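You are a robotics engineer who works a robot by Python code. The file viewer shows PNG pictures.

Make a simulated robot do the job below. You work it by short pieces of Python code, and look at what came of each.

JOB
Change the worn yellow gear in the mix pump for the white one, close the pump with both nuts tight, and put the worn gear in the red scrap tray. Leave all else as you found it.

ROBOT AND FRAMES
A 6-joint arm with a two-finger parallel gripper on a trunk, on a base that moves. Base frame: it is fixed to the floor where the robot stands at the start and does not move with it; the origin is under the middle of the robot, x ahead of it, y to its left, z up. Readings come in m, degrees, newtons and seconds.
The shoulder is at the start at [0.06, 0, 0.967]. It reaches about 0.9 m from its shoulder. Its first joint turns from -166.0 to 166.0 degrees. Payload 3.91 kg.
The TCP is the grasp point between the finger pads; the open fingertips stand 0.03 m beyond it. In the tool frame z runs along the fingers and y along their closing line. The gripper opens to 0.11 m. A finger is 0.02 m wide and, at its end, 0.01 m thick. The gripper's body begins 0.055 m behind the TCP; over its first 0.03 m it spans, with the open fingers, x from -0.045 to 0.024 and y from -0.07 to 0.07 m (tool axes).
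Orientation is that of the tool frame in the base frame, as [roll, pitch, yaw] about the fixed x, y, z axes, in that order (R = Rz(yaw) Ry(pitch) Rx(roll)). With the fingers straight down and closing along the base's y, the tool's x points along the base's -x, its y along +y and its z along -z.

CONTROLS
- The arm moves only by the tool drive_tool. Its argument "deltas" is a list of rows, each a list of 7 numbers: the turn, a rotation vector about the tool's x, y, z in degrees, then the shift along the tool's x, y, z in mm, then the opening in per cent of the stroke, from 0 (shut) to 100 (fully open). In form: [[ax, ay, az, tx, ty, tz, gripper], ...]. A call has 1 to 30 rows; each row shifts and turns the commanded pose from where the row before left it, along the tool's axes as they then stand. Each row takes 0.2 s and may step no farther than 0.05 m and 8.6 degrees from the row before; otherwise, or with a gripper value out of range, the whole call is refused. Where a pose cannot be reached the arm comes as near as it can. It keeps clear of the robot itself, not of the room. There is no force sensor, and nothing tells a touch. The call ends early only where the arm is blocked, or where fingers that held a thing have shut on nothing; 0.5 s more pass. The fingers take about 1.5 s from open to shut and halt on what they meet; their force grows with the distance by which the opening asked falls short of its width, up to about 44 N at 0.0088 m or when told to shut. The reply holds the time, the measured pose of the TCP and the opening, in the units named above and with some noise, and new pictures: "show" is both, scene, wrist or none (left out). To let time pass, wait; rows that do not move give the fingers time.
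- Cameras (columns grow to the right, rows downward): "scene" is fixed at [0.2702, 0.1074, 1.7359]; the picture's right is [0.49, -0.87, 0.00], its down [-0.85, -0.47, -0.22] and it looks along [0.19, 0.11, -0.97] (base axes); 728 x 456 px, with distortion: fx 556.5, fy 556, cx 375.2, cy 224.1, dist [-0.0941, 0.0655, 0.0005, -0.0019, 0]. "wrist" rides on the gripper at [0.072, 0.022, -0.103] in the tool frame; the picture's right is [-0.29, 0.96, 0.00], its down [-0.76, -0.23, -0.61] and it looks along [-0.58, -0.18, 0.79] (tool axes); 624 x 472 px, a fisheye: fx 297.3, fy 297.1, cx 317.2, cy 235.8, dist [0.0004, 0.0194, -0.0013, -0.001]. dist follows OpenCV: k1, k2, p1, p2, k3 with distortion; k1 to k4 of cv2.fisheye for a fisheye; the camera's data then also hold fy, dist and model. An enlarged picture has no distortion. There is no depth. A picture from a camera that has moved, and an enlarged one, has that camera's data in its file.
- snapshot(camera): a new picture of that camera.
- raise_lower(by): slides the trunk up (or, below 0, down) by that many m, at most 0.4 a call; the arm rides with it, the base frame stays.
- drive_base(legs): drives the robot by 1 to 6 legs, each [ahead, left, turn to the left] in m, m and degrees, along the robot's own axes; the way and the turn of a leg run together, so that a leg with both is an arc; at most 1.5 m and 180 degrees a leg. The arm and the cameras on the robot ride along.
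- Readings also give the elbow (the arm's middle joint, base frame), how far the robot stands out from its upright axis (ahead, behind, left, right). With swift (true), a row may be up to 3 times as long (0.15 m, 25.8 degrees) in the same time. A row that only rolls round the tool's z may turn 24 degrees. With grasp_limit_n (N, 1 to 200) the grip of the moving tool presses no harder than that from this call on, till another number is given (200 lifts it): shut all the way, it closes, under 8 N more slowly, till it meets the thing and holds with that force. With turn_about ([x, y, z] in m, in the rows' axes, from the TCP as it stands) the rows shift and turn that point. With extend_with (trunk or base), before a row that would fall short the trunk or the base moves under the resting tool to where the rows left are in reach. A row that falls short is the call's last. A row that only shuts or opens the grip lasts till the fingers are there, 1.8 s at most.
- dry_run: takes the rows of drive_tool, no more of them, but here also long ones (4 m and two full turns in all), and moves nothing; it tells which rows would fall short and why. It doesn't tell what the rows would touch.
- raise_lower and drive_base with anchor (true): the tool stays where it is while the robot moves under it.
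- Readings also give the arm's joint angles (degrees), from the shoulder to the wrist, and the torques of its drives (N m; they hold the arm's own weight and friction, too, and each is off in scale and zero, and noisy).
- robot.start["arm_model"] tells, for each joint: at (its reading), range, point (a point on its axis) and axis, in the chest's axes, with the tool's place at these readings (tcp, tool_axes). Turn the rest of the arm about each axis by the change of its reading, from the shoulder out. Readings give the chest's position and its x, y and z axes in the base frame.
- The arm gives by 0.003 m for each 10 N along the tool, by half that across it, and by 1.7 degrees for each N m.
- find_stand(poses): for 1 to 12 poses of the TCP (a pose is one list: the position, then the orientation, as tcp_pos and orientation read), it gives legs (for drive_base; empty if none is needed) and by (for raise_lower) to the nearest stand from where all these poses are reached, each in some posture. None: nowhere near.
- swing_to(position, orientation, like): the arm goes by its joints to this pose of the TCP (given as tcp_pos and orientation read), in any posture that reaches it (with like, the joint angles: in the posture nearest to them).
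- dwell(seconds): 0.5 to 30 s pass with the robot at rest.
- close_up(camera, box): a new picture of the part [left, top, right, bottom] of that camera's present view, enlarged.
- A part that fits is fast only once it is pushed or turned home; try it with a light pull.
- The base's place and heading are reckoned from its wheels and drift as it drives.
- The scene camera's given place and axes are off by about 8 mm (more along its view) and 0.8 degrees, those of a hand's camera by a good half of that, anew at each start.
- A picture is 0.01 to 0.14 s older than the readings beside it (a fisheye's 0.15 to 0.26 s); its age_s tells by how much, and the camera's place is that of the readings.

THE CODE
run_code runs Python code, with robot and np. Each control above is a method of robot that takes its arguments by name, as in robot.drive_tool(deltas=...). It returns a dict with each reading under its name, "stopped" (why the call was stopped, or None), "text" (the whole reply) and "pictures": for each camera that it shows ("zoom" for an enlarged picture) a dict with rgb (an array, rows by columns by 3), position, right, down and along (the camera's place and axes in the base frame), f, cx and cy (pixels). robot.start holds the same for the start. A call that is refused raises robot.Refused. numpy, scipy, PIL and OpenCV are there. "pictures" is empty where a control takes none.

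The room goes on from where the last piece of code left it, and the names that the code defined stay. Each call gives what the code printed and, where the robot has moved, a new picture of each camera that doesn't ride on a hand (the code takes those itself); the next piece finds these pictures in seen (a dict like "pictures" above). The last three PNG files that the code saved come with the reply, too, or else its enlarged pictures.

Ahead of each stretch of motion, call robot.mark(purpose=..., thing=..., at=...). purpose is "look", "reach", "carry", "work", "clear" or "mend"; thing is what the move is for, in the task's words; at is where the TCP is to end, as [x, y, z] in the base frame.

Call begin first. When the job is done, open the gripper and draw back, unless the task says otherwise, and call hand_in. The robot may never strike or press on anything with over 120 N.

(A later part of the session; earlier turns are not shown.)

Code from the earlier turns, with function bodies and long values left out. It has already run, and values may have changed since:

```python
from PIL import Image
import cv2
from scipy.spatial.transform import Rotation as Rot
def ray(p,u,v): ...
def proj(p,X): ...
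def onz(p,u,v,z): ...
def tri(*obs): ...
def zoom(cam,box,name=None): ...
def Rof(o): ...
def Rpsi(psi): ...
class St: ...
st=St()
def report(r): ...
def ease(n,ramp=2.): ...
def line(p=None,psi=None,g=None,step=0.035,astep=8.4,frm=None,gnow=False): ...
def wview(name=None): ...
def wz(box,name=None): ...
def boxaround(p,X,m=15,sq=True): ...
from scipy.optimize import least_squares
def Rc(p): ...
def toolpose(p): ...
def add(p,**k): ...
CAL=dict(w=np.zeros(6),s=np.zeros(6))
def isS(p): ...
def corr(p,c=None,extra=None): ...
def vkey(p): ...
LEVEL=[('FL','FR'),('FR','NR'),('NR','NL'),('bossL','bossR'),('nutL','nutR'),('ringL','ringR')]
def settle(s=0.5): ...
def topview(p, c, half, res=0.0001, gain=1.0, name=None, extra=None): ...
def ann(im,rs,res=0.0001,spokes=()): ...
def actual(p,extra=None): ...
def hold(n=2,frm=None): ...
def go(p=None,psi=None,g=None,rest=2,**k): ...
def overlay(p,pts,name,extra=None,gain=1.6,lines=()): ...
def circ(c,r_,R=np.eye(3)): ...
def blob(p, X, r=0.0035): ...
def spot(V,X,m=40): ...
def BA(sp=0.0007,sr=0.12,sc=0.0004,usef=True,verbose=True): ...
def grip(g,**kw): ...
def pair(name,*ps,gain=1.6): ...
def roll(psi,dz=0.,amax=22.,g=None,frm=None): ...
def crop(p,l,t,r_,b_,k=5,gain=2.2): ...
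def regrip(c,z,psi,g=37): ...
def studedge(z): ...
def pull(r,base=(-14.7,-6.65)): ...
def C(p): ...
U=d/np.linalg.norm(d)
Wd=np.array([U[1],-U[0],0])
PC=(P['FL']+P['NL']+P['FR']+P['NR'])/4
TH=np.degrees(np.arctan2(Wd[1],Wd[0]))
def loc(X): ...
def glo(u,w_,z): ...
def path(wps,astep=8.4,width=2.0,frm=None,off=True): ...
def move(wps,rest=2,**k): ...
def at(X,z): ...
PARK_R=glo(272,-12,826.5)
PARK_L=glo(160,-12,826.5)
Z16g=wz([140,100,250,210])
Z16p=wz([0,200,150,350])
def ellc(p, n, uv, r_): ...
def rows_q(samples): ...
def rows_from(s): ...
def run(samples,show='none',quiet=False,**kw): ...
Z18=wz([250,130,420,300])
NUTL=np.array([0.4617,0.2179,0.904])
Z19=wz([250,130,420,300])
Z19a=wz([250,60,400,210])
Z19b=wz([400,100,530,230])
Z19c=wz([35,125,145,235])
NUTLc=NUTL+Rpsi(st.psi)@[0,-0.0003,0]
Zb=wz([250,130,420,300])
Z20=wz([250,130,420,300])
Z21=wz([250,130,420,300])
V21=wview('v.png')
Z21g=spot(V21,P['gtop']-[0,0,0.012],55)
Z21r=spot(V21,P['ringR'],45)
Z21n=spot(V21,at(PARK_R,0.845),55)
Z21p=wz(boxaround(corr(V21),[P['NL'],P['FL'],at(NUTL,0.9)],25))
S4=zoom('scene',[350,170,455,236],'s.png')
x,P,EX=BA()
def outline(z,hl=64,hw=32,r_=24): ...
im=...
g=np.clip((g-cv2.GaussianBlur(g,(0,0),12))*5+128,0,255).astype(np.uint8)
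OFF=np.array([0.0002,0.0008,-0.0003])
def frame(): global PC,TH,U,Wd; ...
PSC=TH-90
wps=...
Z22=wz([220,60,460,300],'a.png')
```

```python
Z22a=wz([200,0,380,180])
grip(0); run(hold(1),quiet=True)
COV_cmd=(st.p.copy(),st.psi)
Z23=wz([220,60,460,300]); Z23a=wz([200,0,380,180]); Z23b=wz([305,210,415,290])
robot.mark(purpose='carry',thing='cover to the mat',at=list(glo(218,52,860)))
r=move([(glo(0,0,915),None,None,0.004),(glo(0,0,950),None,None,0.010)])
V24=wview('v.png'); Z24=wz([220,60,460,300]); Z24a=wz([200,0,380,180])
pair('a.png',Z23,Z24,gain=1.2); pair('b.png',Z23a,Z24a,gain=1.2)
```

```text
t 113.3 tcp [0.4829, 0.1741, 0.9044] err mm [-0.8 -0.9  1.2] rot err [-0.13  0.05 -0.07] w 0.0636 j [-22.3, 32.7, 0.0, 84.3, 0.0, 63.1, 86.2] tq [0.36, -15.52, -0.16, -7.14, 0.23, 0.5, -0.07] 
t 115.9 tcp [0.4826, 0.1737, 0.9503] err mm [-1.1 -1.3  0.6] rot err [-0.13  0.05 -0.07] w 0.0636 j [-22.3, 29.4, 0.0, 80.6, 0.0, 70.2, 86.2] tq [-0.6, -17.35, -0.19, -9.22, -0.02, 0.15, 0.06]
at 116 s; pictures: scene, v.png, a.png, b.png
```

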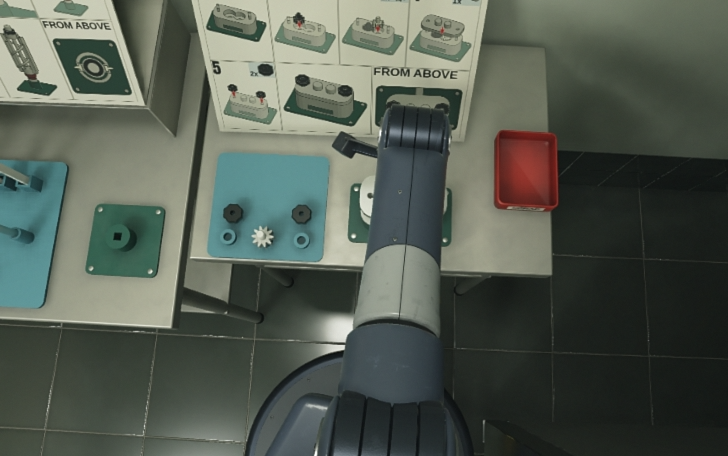

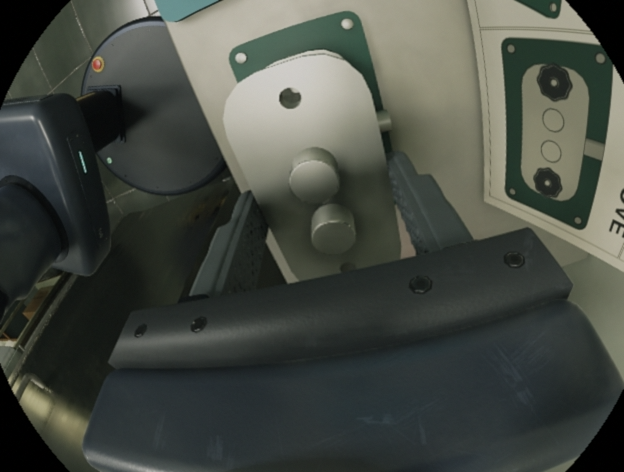

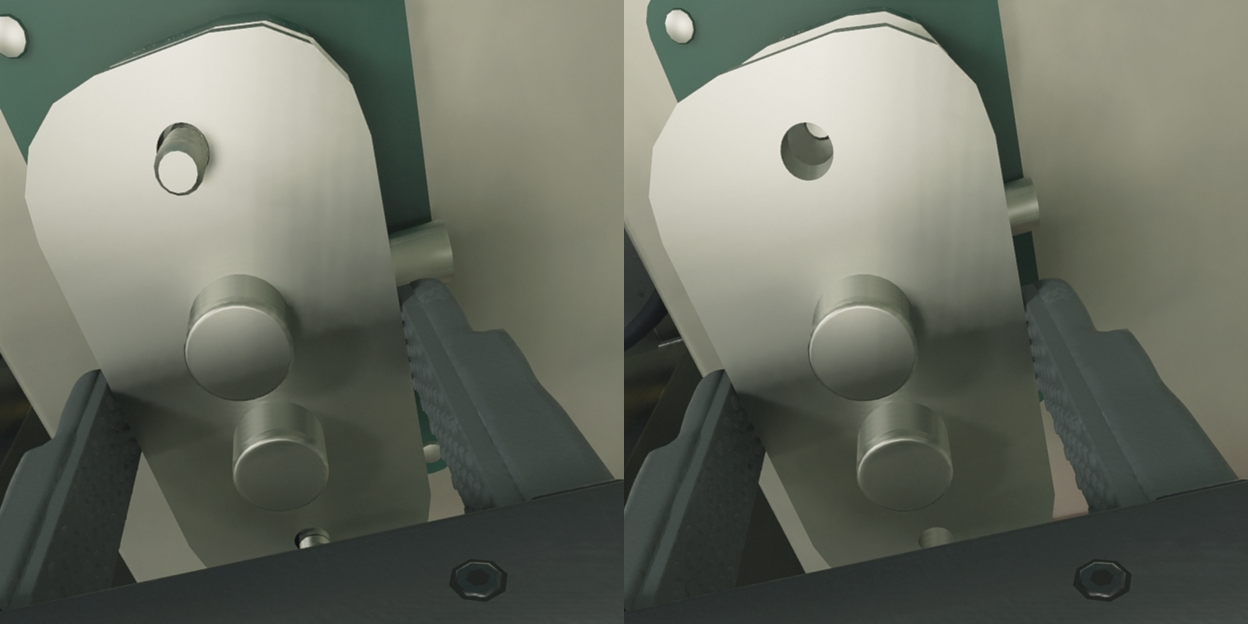

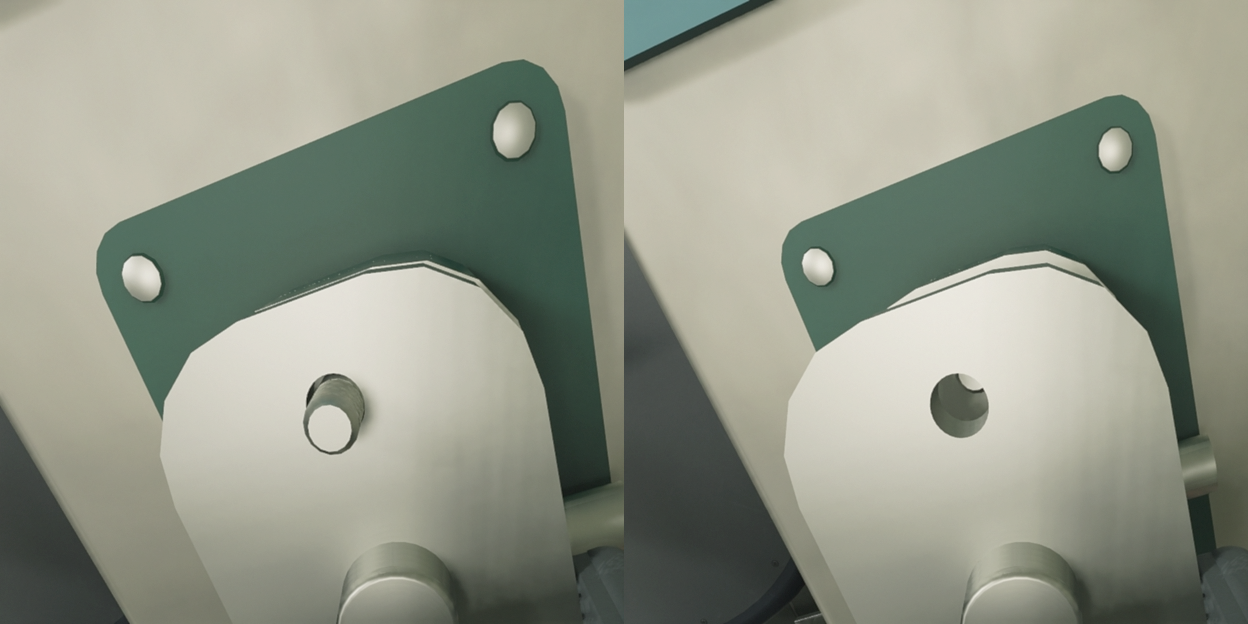

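```python
wps=[(glo(30,8,957),None,None,0.03),(glo(190,50,945),None,None,0.04),(glo(218,53,900),None,None,0.025),(glo(218,53,867),None,None,0.012),(glo(218,53,860.3),None,None,0.003)]
r=move(wps)
COVP_cmd=(st.p.copy(),st.psi)
Z25=wz([220,60,460,300]); V25=wview('v.png')
S5=zoom('scene',[350,170,455,236],'s.png')
pair('a.png',Z24,Z25,gain=1.2)
```

```text
t 119.4 tcp [0.4353, 0.3948, 0.8601] err mm [0.4 0.8 0.1] rot err [-0.13  0.05 -0.07] w 0.0636 j [-46.3, 47.9, 0.0, 66.7, 0.1, 65.5, 110.2] tq [-0.17, -22.54, -0.01, -8.78, -0.05, 0.03, 0.01]
at 119 s; pictures: scene, v.png, s.png, a.png
```

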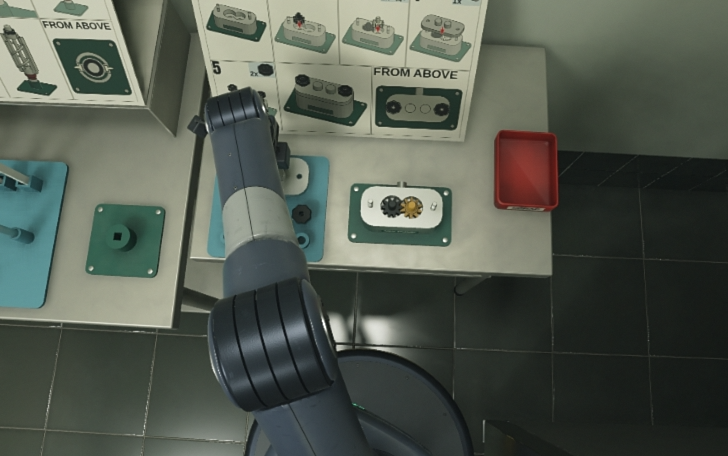

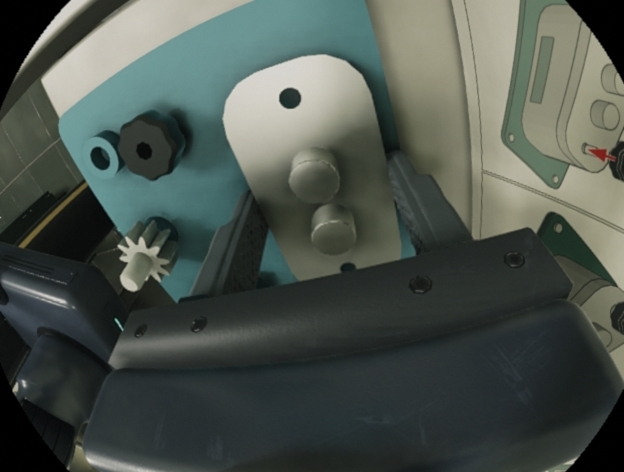

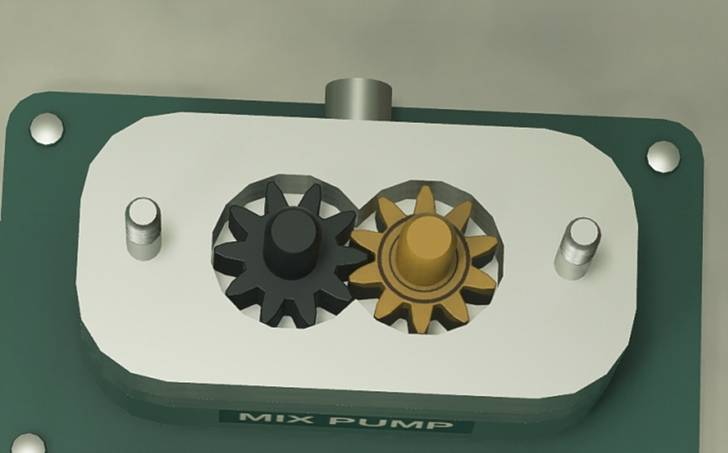

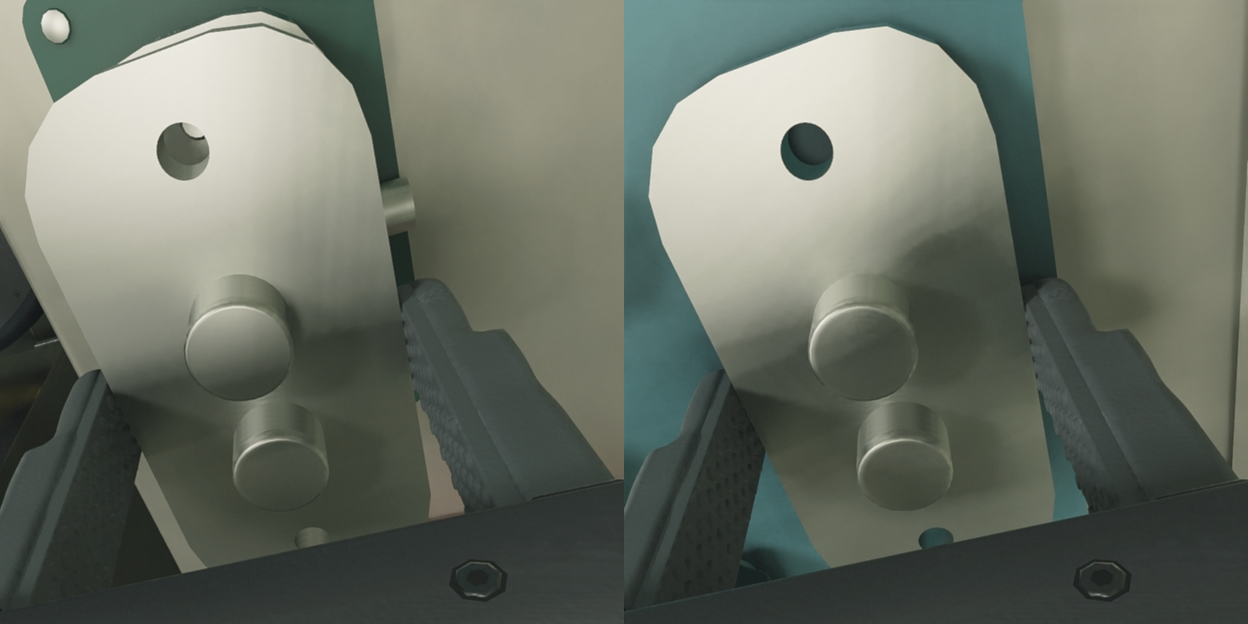

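```python
Z25g=wz([100,205,200,305]); Z25n=wz([75,90,200,215])
s=line(st.p+[0,0,-0.0013]); run(s+[s[-1]]*2)
COVP_cmd=(st.p.copy(),st.psi)
Z26=wz([220,60,460,300])
pair('a.png',Z25g,Z25n,gain=1.3)
S6=zoom('scene',[372,188,432,226],'s.png')
```

```text
t 120.1 tcp [0.4356, 0.3944, 0.8597] err mm [0.7 0.4 1. ] rot err [-0.22  0.22  0.03] w 0.0636 j [-46.3, 47.9, 0.0, 66.8, 0.1, 65.4, 110.1] tq [-0.02, -21.37, -0.08, -8.06, -0.3, 0.05, 0.05]
at 120 s; pictures: scene, a.png, s.png
```

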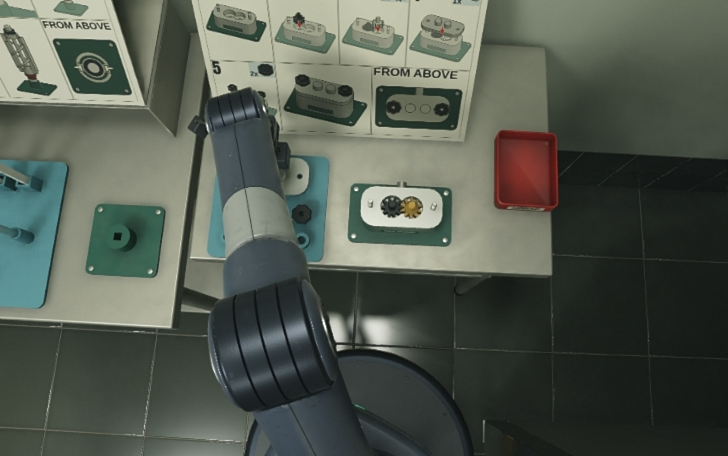

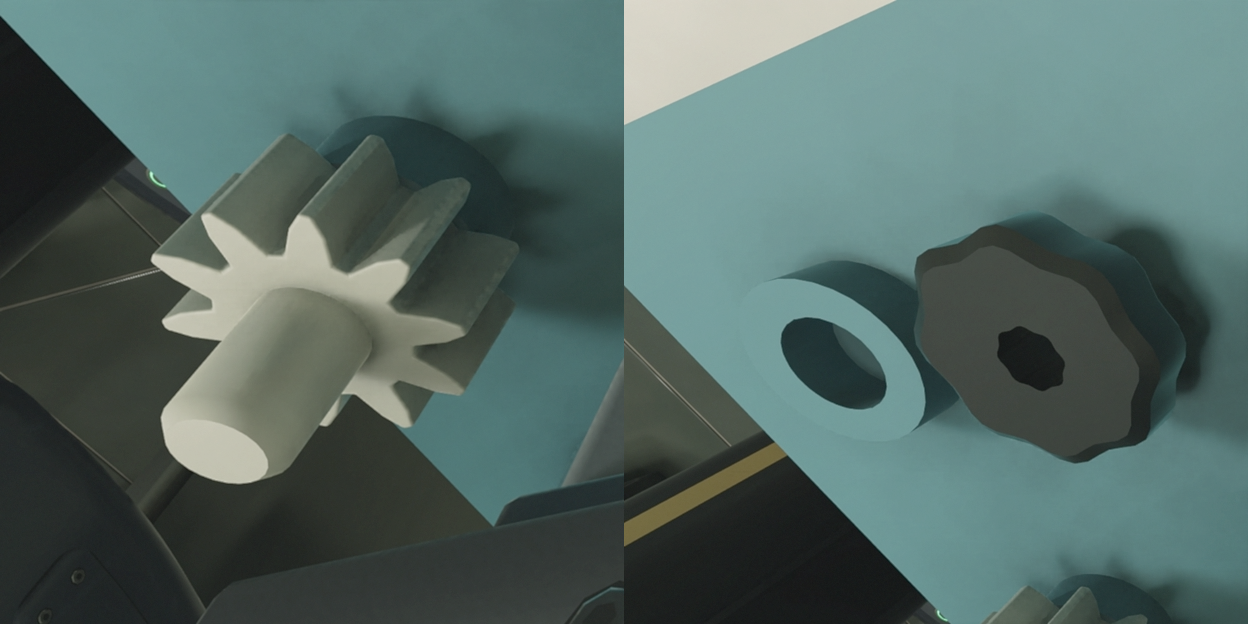

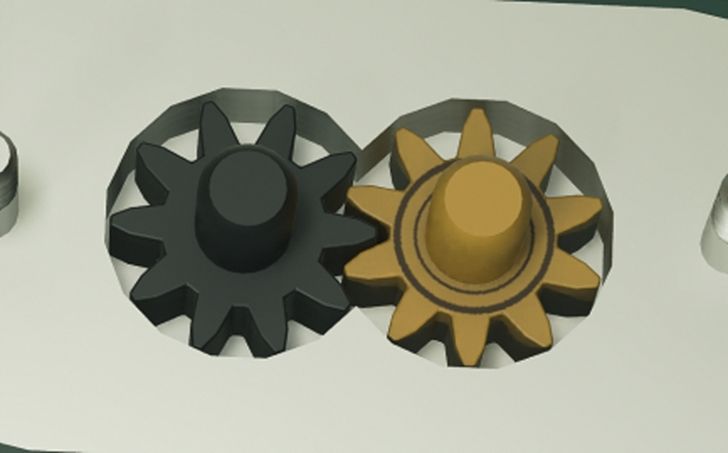

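```python
add(Z25g,gtop=ellc(Z25g,'gtop',(217,451),0.0045)); add(Z25n,ringL=ellc(Z25n,'ringL',(833.5-624,363.5),0.0068),pR=(1031-624,358.5))
add(Z22a,FL=tuple(blob(Z22a,P['FL'])+0.4),NL=tuple(blob(Z22a,P['NL'])+0.4)); add(Z22,studL=(176,165))
add(S4,studL=(144,211),studR=(585,231)); add(Z16p,studR=(659-624,476)); add(Z19b,studR=(357,507))
LEVEL.append(('studL','studR'))
x,P,EX=BA(); CAL['w']=x[:6].copy();CAL['s']=x[6:12].copy(); frame()
for n in P: print(n,loc(P[n]))
def fitgear(obs,c0,z0,fixz=False,fixr=None):
    def pts(z): return np.array([onz(q,u,v,z)[:2] for q,uv in obs for u,v in uv])
    X=pts(z0)-c0[:2]; ph=np.angle(np.exp(10j*np.arctan2(X[:,1],X[:,0])).sum())/10
    def f(x):
        X=pts(z0 if fixz else x[2])-x[:2]; a_=np.arctan2(X[:,1],X[:,0]); k=np.round((a_-x[3])/(np.pi/5)); b_=x[3]+k*np.pi/5
        return np.r_[(X-(fixr or x[4])*np.c_[np.cos(b_),np.sin(b_)]).ravel()*1000,(x[2]-z0)*1e-2,(x[4]-0.018)*1e-2]
    s=least_squares(f,[c0[0],c0[1],z0,ph,0.018],x_scale=[1e-3,1e-3,1e-3,0.02,1e-3])
    print('centre',s.x[:3],loc(s.x[:3]),'phase',np.degrees(s.x[3])%36,'r',s.x[4],'rms',np.sqrt(np.mean(s.fun**2)))
    return s.x
WG=fitgear([(C(Z16g),[(139,323),(175,232),(277,196),(396,238),(486,333),(503,437),(455,514),(367,538)]),
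 (C(Z21g),[(171,168),(298,126),(400,178),(429,295),(288,518),(184,547),(95,512),(51,419),(75,287)]),
 (C(Z25g),[(163,322),(153,258),(206,214),(305,216),(405,263),(465,331),(460,393),(408,426)])],P['gtop'],0.853)
for z in (0.8695,):
  BG=fitgear([(C(S6),[(209,101),(290,106),(354,155),(377,231),(348,303),(276,347),(195,342),(132,294),(110,218),(139,146)])],glo(15,0,870),z,True)
  YG=fitgear([(C(S6),[(477,108),(554,138),(601,202),(598,281),(549,342),(471,365),(393,335),(346,270),(349,192),(399,131)])],glo(-15,0,870),z,True)
for z in (0.887,0.889,0.891): print(loc(onz(C(S6),247,190,z)),loc(onz(C(S6),483,200,z)))
```

```text
cost 66.46905804965454 n 185
w [-2.6712  3.2082  3.3707] [ 0.0591 -0.3254 -0.205 ] sd [0.1659 0.4028 0.5962] [0.0595 0.0557 0.0478]
s [ 1.7801  8.0339 19.0357] [0.1355 0.1377 0.2077] fing [-0.3269  0.6557 -0.0783] off [ 0.2528  0.8044 -0.2703]
FL [0.4862 0.2592 0.8255] [0.26 0.26 0.72]
FR [0.5526 0.1246 0.8255] [0.29 0.3  0.72]
NL [0.4145 0.2239 0.8255] [0.26 0.25 0.72]
NR [0.4808 0.0893 0.8255] [0.3  0.3  0.72]
bossL [0.4768 0.1879 0.8965] [0.24 0.24 0.72]
bossR [0.4902 0.1606 0.8966] [0.25 0.25 0.72]
gtop [0.3389 0.3462 0.872 ] [0.28 0.28 0.72]
nutL [0.4618 0.2181 0.9039] [0.24 0.24 0.71]
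nutR [0.505  0.1302 0.9038] [0.27 0.27 0.71]
pR [0.3489 0.4107 0.8475] [0.3  0.3  0.73]
ringL [0.3123 0.4001 0.8371] [0.32 0.32 0.72]
ringR [0.3653 0.2923 0.837 ] [0.27 0.26 0.72]
studL [0.462  0.2182 0.8986] [0.27 0.27 0.74]
studR [0.5053 0.1302 0.8986] [0.27 0.31 0.74]
big []
[ 0.32 -0.43  0.49 -0.03 -0.03 -0.07] act [ 0.3519 -0.1852  1.0439] cmd-act [ 0.26  0.67 -0.23] rot [-0.03 -0.03 -0.07]
[ 0.69 -0.31  0.6   0.03 -0.04 -0.01] act [0.4645 0.0996 1.0303] cmd-act [ 0.51  0.44 -0.29] rot [-0.08  0.01  0.26]
[ 0.18  0.52 -0.03  0.09 -0.04  0.07] act [0.4969 0.1323 0.9999] cmd-act [ 0.08 -0.3   0.07] rot [-0.17 -0.05 -0.05]
[ 0.28 -0.07 -0.66 -0.03  0.06 -0.01] act [0.5042 0.1357 0.9686] cmd-act [ 0.82  1.33 -0.64] rot [-0.08 -0.1   0.15]
[-0.6  -0.07  0.19  0.02  0.02 -0.  ] act [0.5056 0.1305 0.9282] cmd-act [ 0.28  0.91 -0.8 ] rot [-0.24  0.2   0.18]
[ 0.31  0.38 -0.52  0.03 -0.   -0.11] act [0.5052 0.1301 0.9288] cmd-act [ 0.18  0.65 -0.64] rot [0.18 0.06 0.1 ]
[-0.11  0.64 -0.08  0.07 -0.05 -0.02] act [0.3494 0.411  0.8695] cmd-act [3.56 2.5  0.62] rot [-0.1   0.09  0.57]
[-0.07 -0.16 -0.09  0.03 -0.06  0.08] act [0.4023 0.312  0.8648] cmd-act [0.2  1.01 0.32] rot [-0.13 -0.15  0.11]
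[-0.69 -0.48  0.3   0.   -0.02  0.03] act [0.4624 0.2178 0.9282] cmd-act [-0.16  0.64 -0.44] rot [-0.05  0.18 -0.01]
[-0.28  0.18  0.28  0.    0.    0.01] act [0.3506 0.4111 0.8672] cmd-act [ 0.15  1.12 -0.16] rot [-0.15  0.14  0.22]
[ 0.45 -0.01 -0.33  0.05 -0.06 -0.  ] act [0.4346 0.3935 0.8601] cmd-act [ 0.31  0.47 -0.13] rot [-0.07  0.17 -0.15]
[-0.45 -0.09 -0.1  -0.03  0.15  0.06] act [0.4836 0.1732 0.9036] cmd-act [ 0.09  1.79 -0.41] rot [-0.12  0.19 -0.11]
PC [0.4835 0.1743 0.    ] TH 26.25366118363818
FL [ 75.1  40.  825.5]
FR [-75.1  40.  825.5]
NL [ 75.  -40.  825.5]
NR [-75.  -40.  825.5]
bossL [ 15.2   0.  896.5]
bossR [-15.2  -0.  896.6]
gtop [218.1 -53.7 872. ]
nutL [ 48.9  -0.  903.9]
nutR [-49.   -0.3 903.8]
pR [271.6 -16.2 847.5]
ringL [278.3 -53.7 837.1]
ringR [158.2 -53.8 837. ]
studL [ 49.    0.2 898.6]
studR [-49.1   0.1 898.6]
centre [0.3388 0.3461 0.8527] [218.1 -53.7 852.7] phase 8.078111403176695 r 0.01763602853090092 rms 0.1295446930970466
centre [0.4768 0.188  0.8695] [ 15.3   0.  869.5] phase 7.859083966068392 r 0.017452313256807888 rms 0.15847967804295193
centre [0.4901 0.1605 0.8695] [-15.2  -0.2 869.5] phase 26.502644200682745 r 0.017426377829324616 rms 0.09939227753066443
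[ 15.3  -0.1 887. ] [-15.3   0.  887. ]
[ 15.3  -0.6 889. ] [-15.2  -0.5 889. ]
[ 15.4  -1.1 891. ] [-15.1  -1.1 891. ]
at 120 s; pictures: none, as the robot has not moved
```

```python
robot.mark(purpose='clear',thing='cover on the mat',at=list(st.p+[0,0,0.04]))
run([(st.p.copy(),st.psi,58),(st.p.copy(),st.psi,69),(st.p.copy(),st.psi,69)])
Z27=wz([220,60,460,300])
GY=glo(-15.25,0,869)
robot.mark(purpose='reach',thing='worn yellow gear',at=list(at(GY,0.9035)))
wps=[(at(st.p-OFF,0.905),None,None,0.018),(glo(160,42,955),None,45,0.04),(glo(10,2,958),None,27,0.04),(at(GY,0.94),None,None,0.02),(at(GY,0.9035),None,None,0.011)]
r=move(wps)
V28=wview('v.png'); Z28=wz([250,110,400,260]); Z28a=wz([190,0,370,180])
t,R=actual(Z28); print(t)
pair('a.png',overlay(Z28,[t+R@[0,0,0.9035-0.888]],None,gain=1.2),Z28a,gain=1.2); pair('b.png',Z26,Z27,gain=1.2)
```

```text
t 120.9 tcp [0.4357, 0.395, 0.8585] err mm [ 0.8  1.  -0.2] rot err [-0.09  0.18 -0.17] w 0.0759 j [-46.4, 48.0, 0.0, 66.7, 0.0, 65.3, 110.2] tq [-0.16, -18.68, 0.11, -6.55, -0.02, 0.04, 0.01] 
t 124.4 tcp [0.4904, 0.1608, 0.9042] err mm [-0.1 -0.6  1. ] rot err [0.09 0.04 0.03] w 0.0295 j [-20.4, 32.8, 0.0, 84.2, 0.2, 62.8, 84.1] tq [-0.39, -15.11, -0.19, -6.21, -0.04, -0.03, 0.04] 
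[0.4905 0.1594 0.9042]
at 124 s; pictures: scene, v.png, a.png, b.png
```

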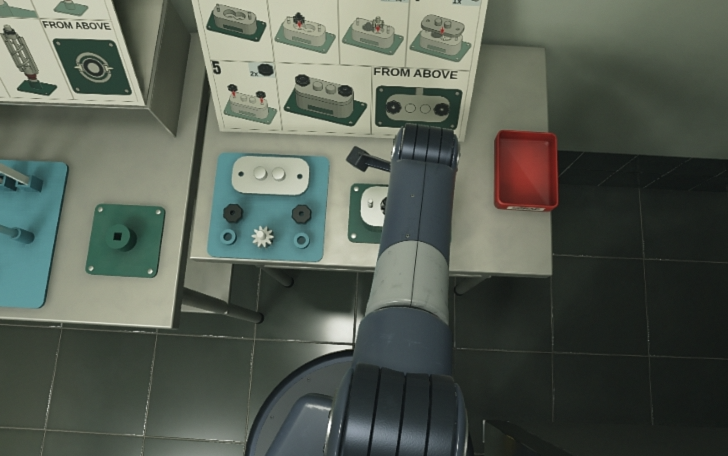

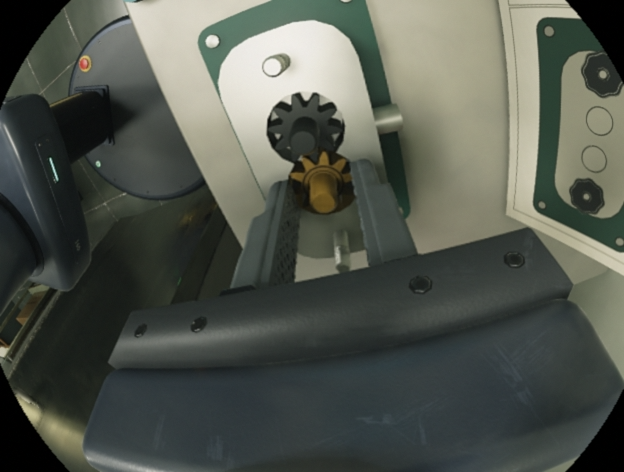

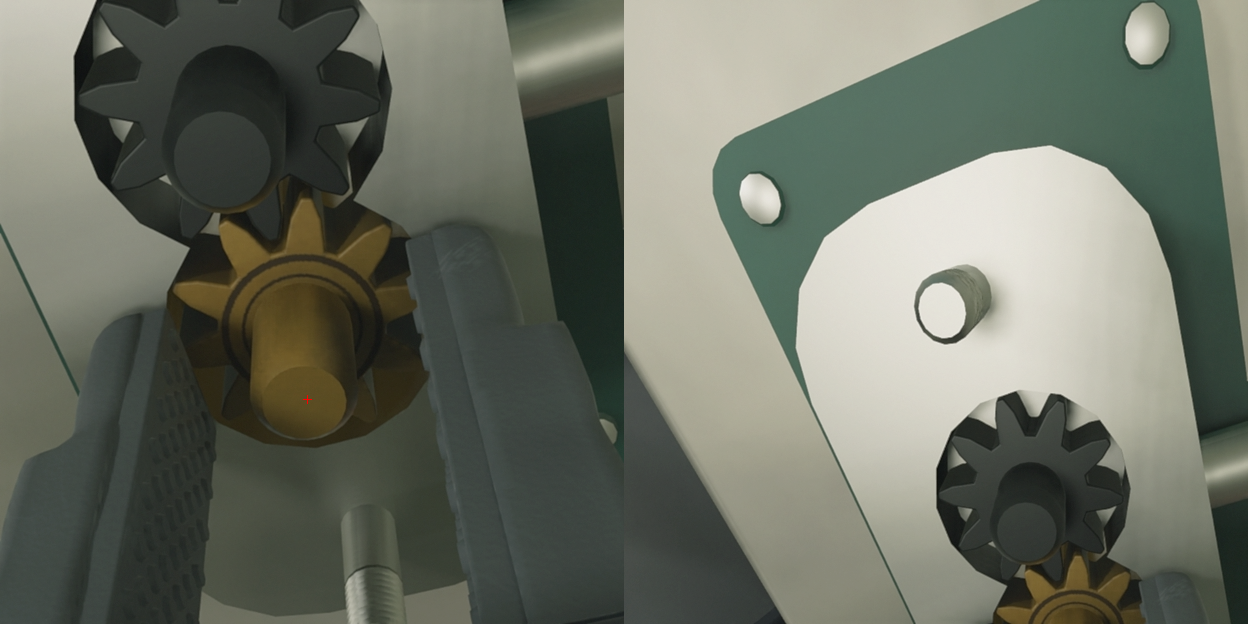

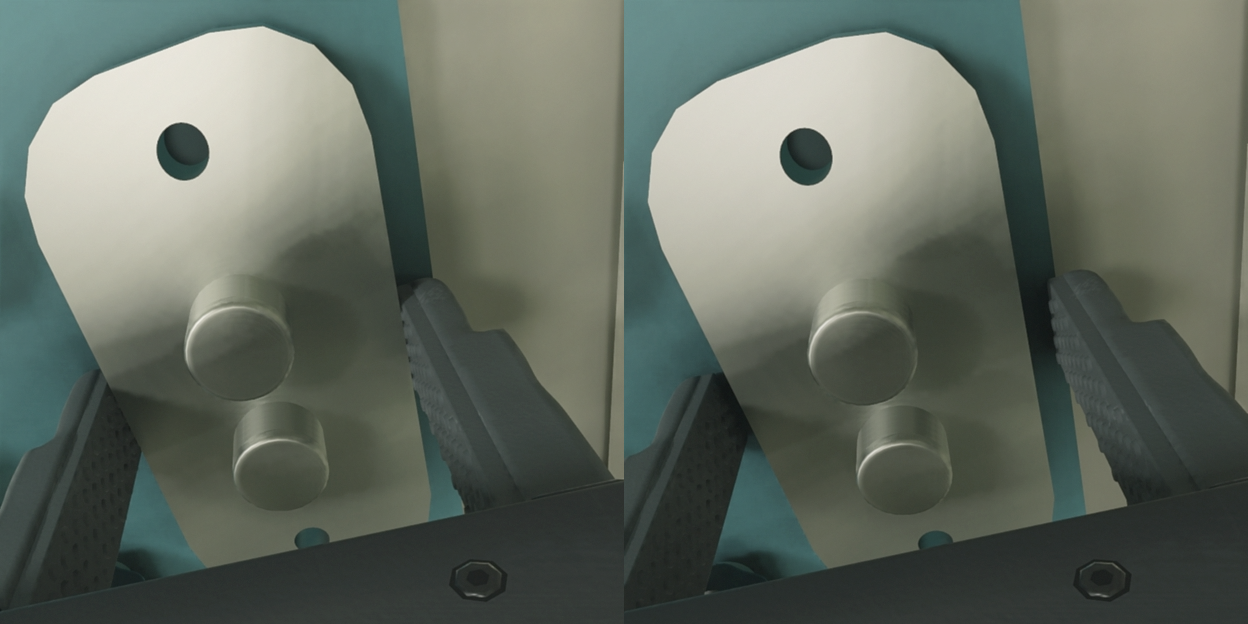

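```python
def toolcam(p):
    t,R=toolpose(p); q=corr(p); q=dict(q); q.update(position=R.T@(q['position']-t),right=R.T@q['right'],down=R.T@q['down'],along=R.T@q['along']); return q
def intool(p,u,v,z): return np.round(onz(toolcam(p),u,v,z)*1000,2)
def pnp(obs,sp=0.0007,sr=0.12,verbose=True,free=True):
    p0=obs[0][0]
    def f(e):
        res=[]
        for p,X,uv in obs: res+=list((proj(corr(p,extra=e),P[X] if isinstance(X,str) else X)[0]-uv)/0.8)
        return np.r_[res,e[:3]/sp,e[3:]/np.radians(sr),(actual(p0,e)[0]+OFF-p0['cmd'][0])/(0.0005 if free else 0.005)]
    s=least_squares(f,np.zeros(6),x_scale=1e-3); t,R=actual(p0,s.x); EX[vkey(p0)]=s.x
    if verbose: print('pnp cost',round(s.cost,1),'tcp',loc(t),'cmd-act',np.round((p0['cmd'][0]-t)*1e3,2),'rot',np.round(Rot.from_matrix(R@Rpsi(p0['cmd'][1]).T).as_rotvec(degrees=True),2))
    return t,R
def sb(p,n): return (p,n,blob(p,P[n])+0.4)
t,R=pnp([sb(Z28a,'FL'),sb(Z28a,'NL'),(Z28a,'studL',(942.5-624,310.5))])
print(tri((C(Z28),305,399),(C(S6),483,200)),loc(tri((C(Z28),305,399),(C(S6),483,200))[0]),loc(tri((C(Z28),223,160),(C(S6),247,190))[0]))
for z in (0.887,0.888,0.889): print(z,loc(onz(C(Z28),305,399,z)),loc(onz(C(Z28),223,160,z)),intool(Z28,305,399,t[2]-z))
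BG=fitgear([(C(S6),[(209,101),(290,106),(354,155),(377,231),(348,303),(276,347),(195,342),(132,294),(110,218),(139,146)]),(C(Z28),[(80,99),(113,187),(187,236),(347,192),(379,104),(358,10)])],glo(15,0,870),0.869)
```

```text
pnp cost 2.7 tcp [-15.5   0.1 903.4] cmd-act [ 0.08  0.97 -0.19] rot [ 0.08 -0.05 -0.08]
(array([0.4901, 0.1605, 0.8879]), [0.0001, 0.0001]) [-15.3  -0.2 887.9] [ 15.2  -0.3 888.4]
0.887 [-15.9  -0.3 887. ] [ 14.5  -0.4 887. ] [-0.4  -0.38 16.39]
0.888 [-15.3  -0.1 888. ] [ 14.9  -0.3 888. ] [ 0.18 -0.23 15.39]
0.889 [-14.7   0.  889. ] [ 15.2  -0.1 889. ] [ 0.76 -0.07 14.39]
centre [0.4766 0.1879 0.87  ] [ 15.3  -0.1 870. ] phase 7.965286828299847 r 0.017475194700304997 rms 0.15043262323916123
at 124 s; pictures: none, as the robot has not moved
```

```python
run([(st.p.copy(),st.psi,0)]*2)
GY_cmd=(st.p.copy(),st.psi)
Z29=wz([250,110,400,260]); Z29a=wz([190,0,370,180])
TR=glo(-203,72,0)
robot.mark(purpose='carry',thing='worn yellow gear to the red scrap tray',at=list(at(TR,0.883)))
r=move([(at(GY,0.922),None,None,0.005),(at(GY,0.950),None,None,0.012)],rest=2)
Z30=wz([250,110,400,260]); Z30a=wz([190,0,370,180])
pair('a.png',Z29,Z30,gain=1.3)
assert r['grip_width']>0.009
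r=move([(at(GY,0.978),None,None,0.018),(glo(-170,60,975),None,None,0.04),(at(TR,0.94),None,None,0.03),(at(TR,0.895),None,None,0.015)])
V31=wview('v.png'); Z31=wz([250,110,400,260]); S7=zoom('scene',[372,188,432,226],'s.png')
```

```text
t 125.4 tcp [0.4911, 0.1604, 0.9043] err mm [ 0.6 -1.   1.1] rot err [0.09 0.04 0.03] w 0.0113 j [-20.3, 32.8, 0.0, 84.2, 0.2, 62.9, 84.1] tq [-0.07, -14.84, -0.05, -6.09, -0.06, 0.05, 0.0] 
t 127.5 tcp [0.4909, 0.161, 0.9499] err mm [ 0.4 -0.4  0.2] rot err [0.09 0.04 0.03] w 0.0113 j [-20.4, 29.5, 0.0, 80.4, 0.2, 69.9, 84.2] tq [-0.12, -14.03, 0.03, -6.49, -0.03, -0.01, 0.02] 
t 130.6 tcp [0.6395, 0.0236, 0.8957] err mm [ 1.4 -1.2  1. ] rot err [0.09 0.04 0.03] w 0.0113 j [-2.2, 50.5, 0.0, 55.2, 0.2, 74.2, 66.0] tq [0.23, -19.67, -0.08, -6.92, -0.04, 0.0, -0.03]
at 131 s; pictures: scene, a.png, v.png, s.png
```

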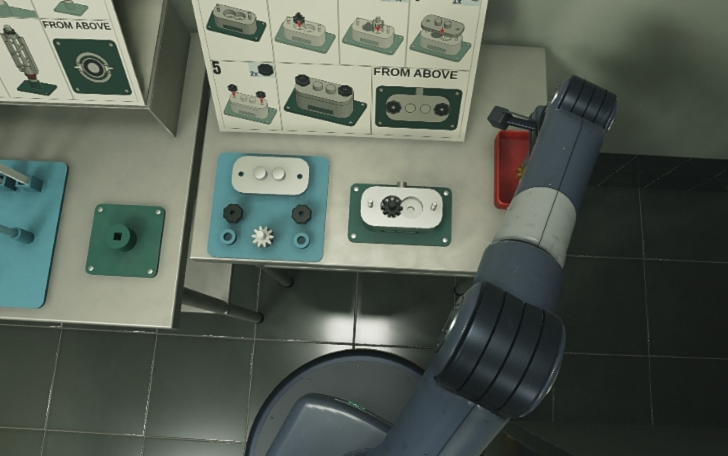

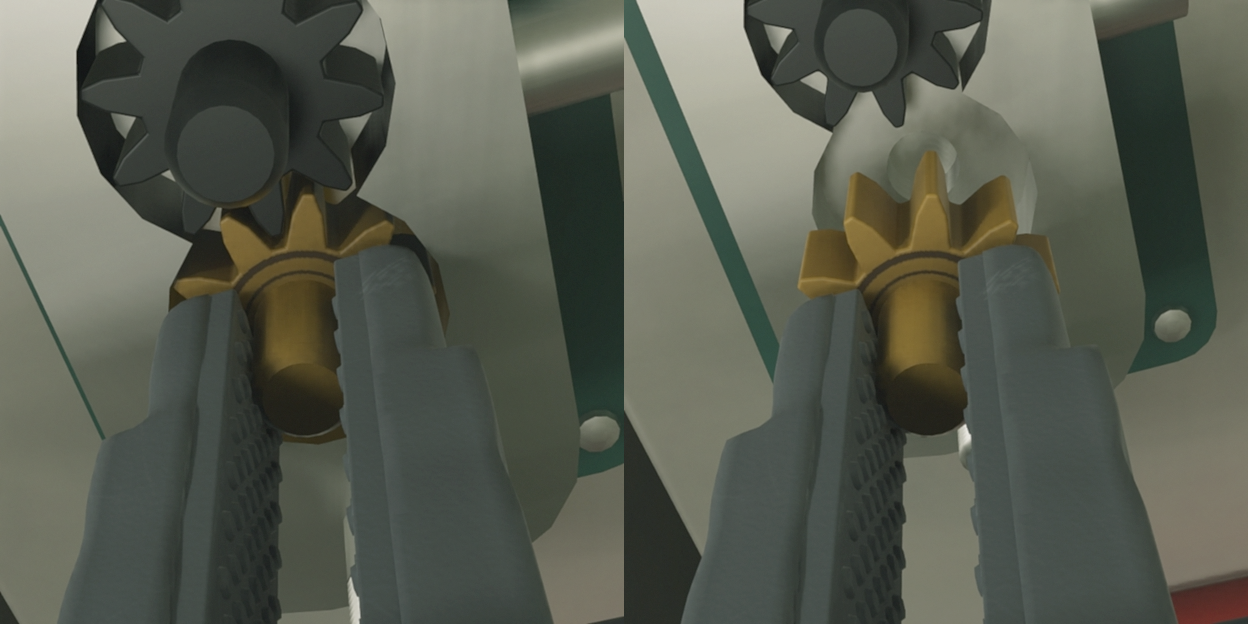

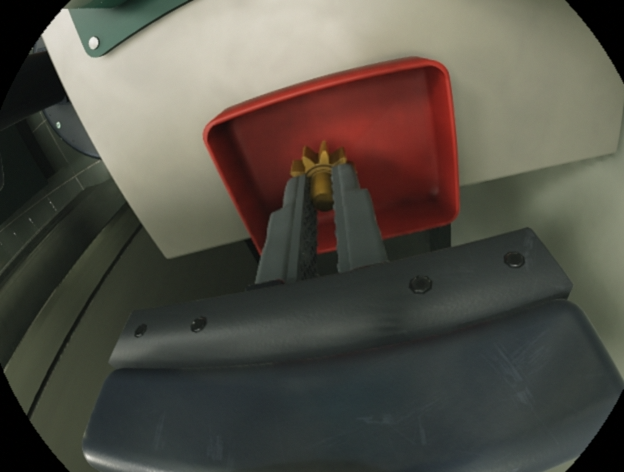

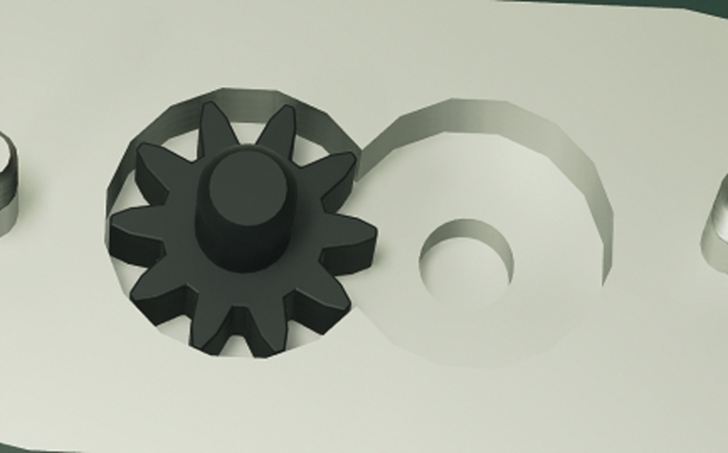

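```python
Z31t=wz([120,190,220,290]); St_=zoom('scene',[510,245,590,295])
Z31p=wz([60,0,160,100])
pair('a.png',Z31t,Z31p,gain=1.3); Image.fromarray(St_['rgb']).save('b.png')
ims=[overlay(Z21p,[],None,extra=EX[vkey(Z21p)],lines=[[glo(85,-40,z),glo(85,-20,z)] for z in (825,822,819)]+[[glo(20,-50,z),glo(60,-50,z)] for z in (825,822,819)],gain=1.2)[40:300,200:520]]
Image.fromarray(ims[0]).resize((960,780),Image.BICUBIC).save('c.png')
```

```text
at 131 s; pictures: a.png, b.png, c.png
```

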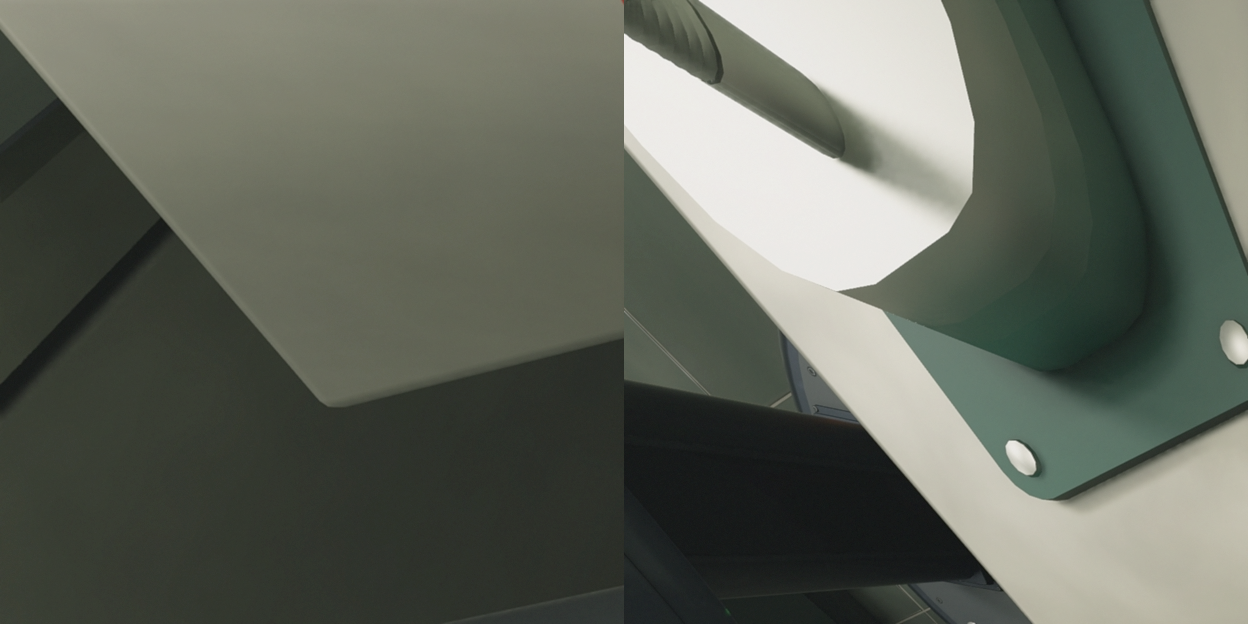

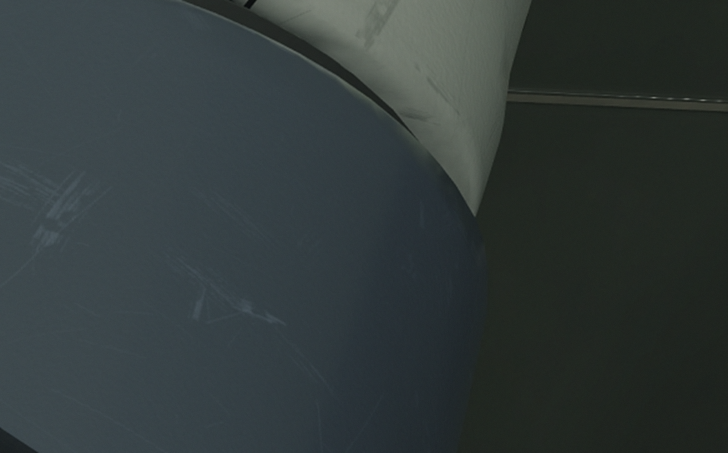

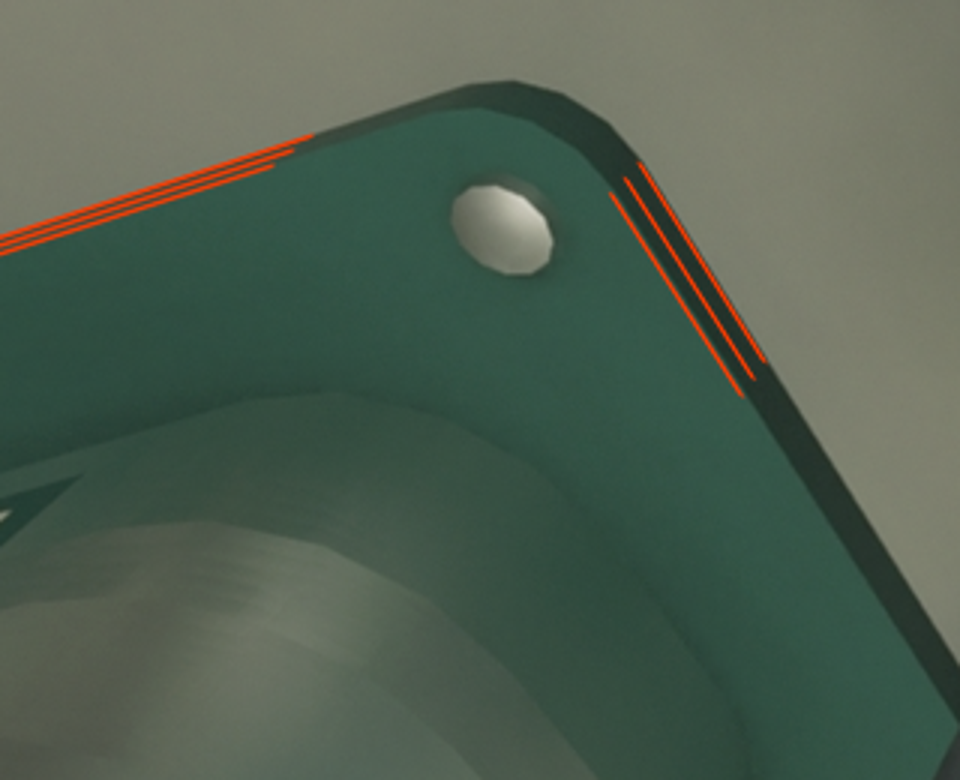

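```python
r=move([(at(TR,0.884),None,None,0.008),(at(TR,0.8795),None,None,0.003)])
Z32=wz([250,110,400,260]); pair('a.png',Z31,Z32,gain=1.5)
```

```text
t 132.1 tcp [0.639, 0.0241, 0.8809] err mm [ 0.9 -0.7  1.7] rot err [0.09 0.04 0.03] w 0.0113 j [-2.3, 51.5, 0.0, 56.0, 0.2, 72.3, 66.0] tq [-0.19, -18.51, 0.17, -6.26, 0.0, 0.02, -0.01]
at 132 s; pictures: scene, a.png
```

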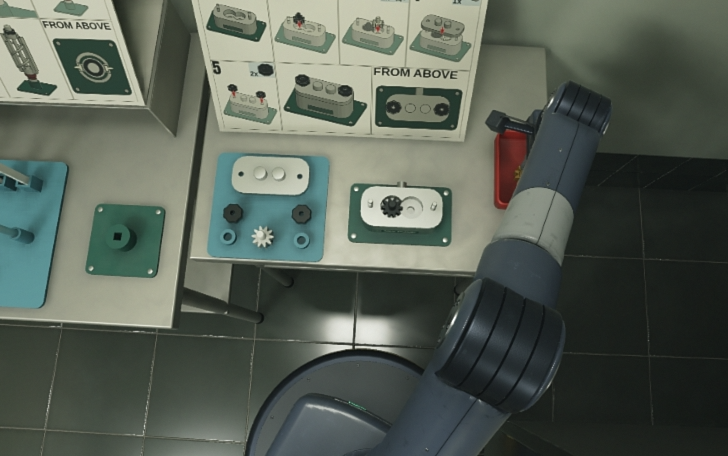

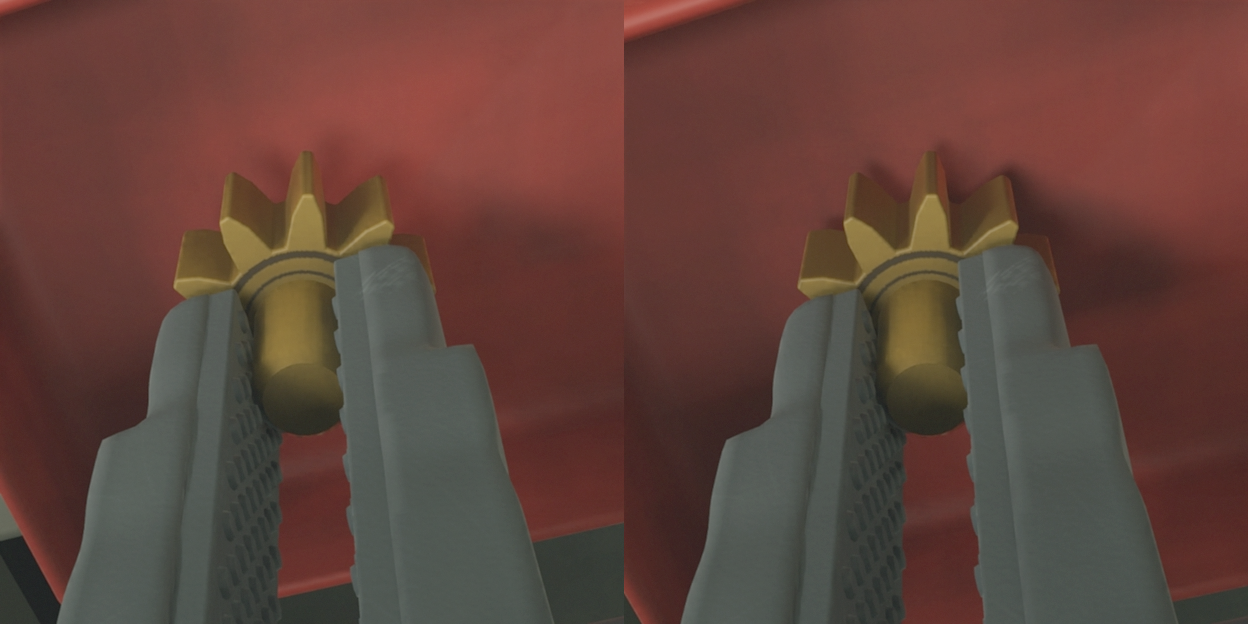

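```python
robot.mark(purpose='clear',thing='worn yellow gear in the scrap tray',at=list(at(TR,0.94)))
run([(st.p.copy(),st.psi,g) for g in (13,27,27)])
Z33=wz([250,110,400,260])
GW=np.array([0.33885,0.34615,0.872]); PSW=PSC+17.7
robot.mark(purpose='reach',thing='white gear',at=list(at(GW,0.8875)))
r=move([(at(TR,0.925),None,None,0.015),(glo(-150,55,968),None,None,0.04),(glo(165,-42,960),PSW,None,0.045),(at(GW,0.925),None,None,0.028),(at(GW,0.8875),None,None,0.011)])
V34=wview('v.png'); Z34=wz([250,110,400,260])
pair('a.png',Z33,Z34,gain=1.3); S8=zoom('scene',[470,120,590,225],'s.png')
```

```text
t 133.1 tcp [0.6383, 0.024, 0.8792] err mm [ 0.2 -0.8  0. ] rot err [0.05 0.13 0.03] w 0.0299 j [-2.3, 51.6, 0.0, 56.0, 0.1, 72.3, 66.0] tq [-0.32, -20.39, -0.16, -6.79, -0.06, 0.02, 0.03] 
t 137.6 tcp [0.3392, 0.3467, 0.889] err mm [ 0.2 -0.3  1.8] rot err [-0.    0.    0.03] w 0.0299 j [-51.1, 32.5, 0.0, 88.0, 0.1, 59.4, 97.1] tq [-0.13, -14.97, 0.0, -5.95, -0.06, 0.06, 0.0]
at 138 s; pictures: scene, v.png, a.png, s.png
```

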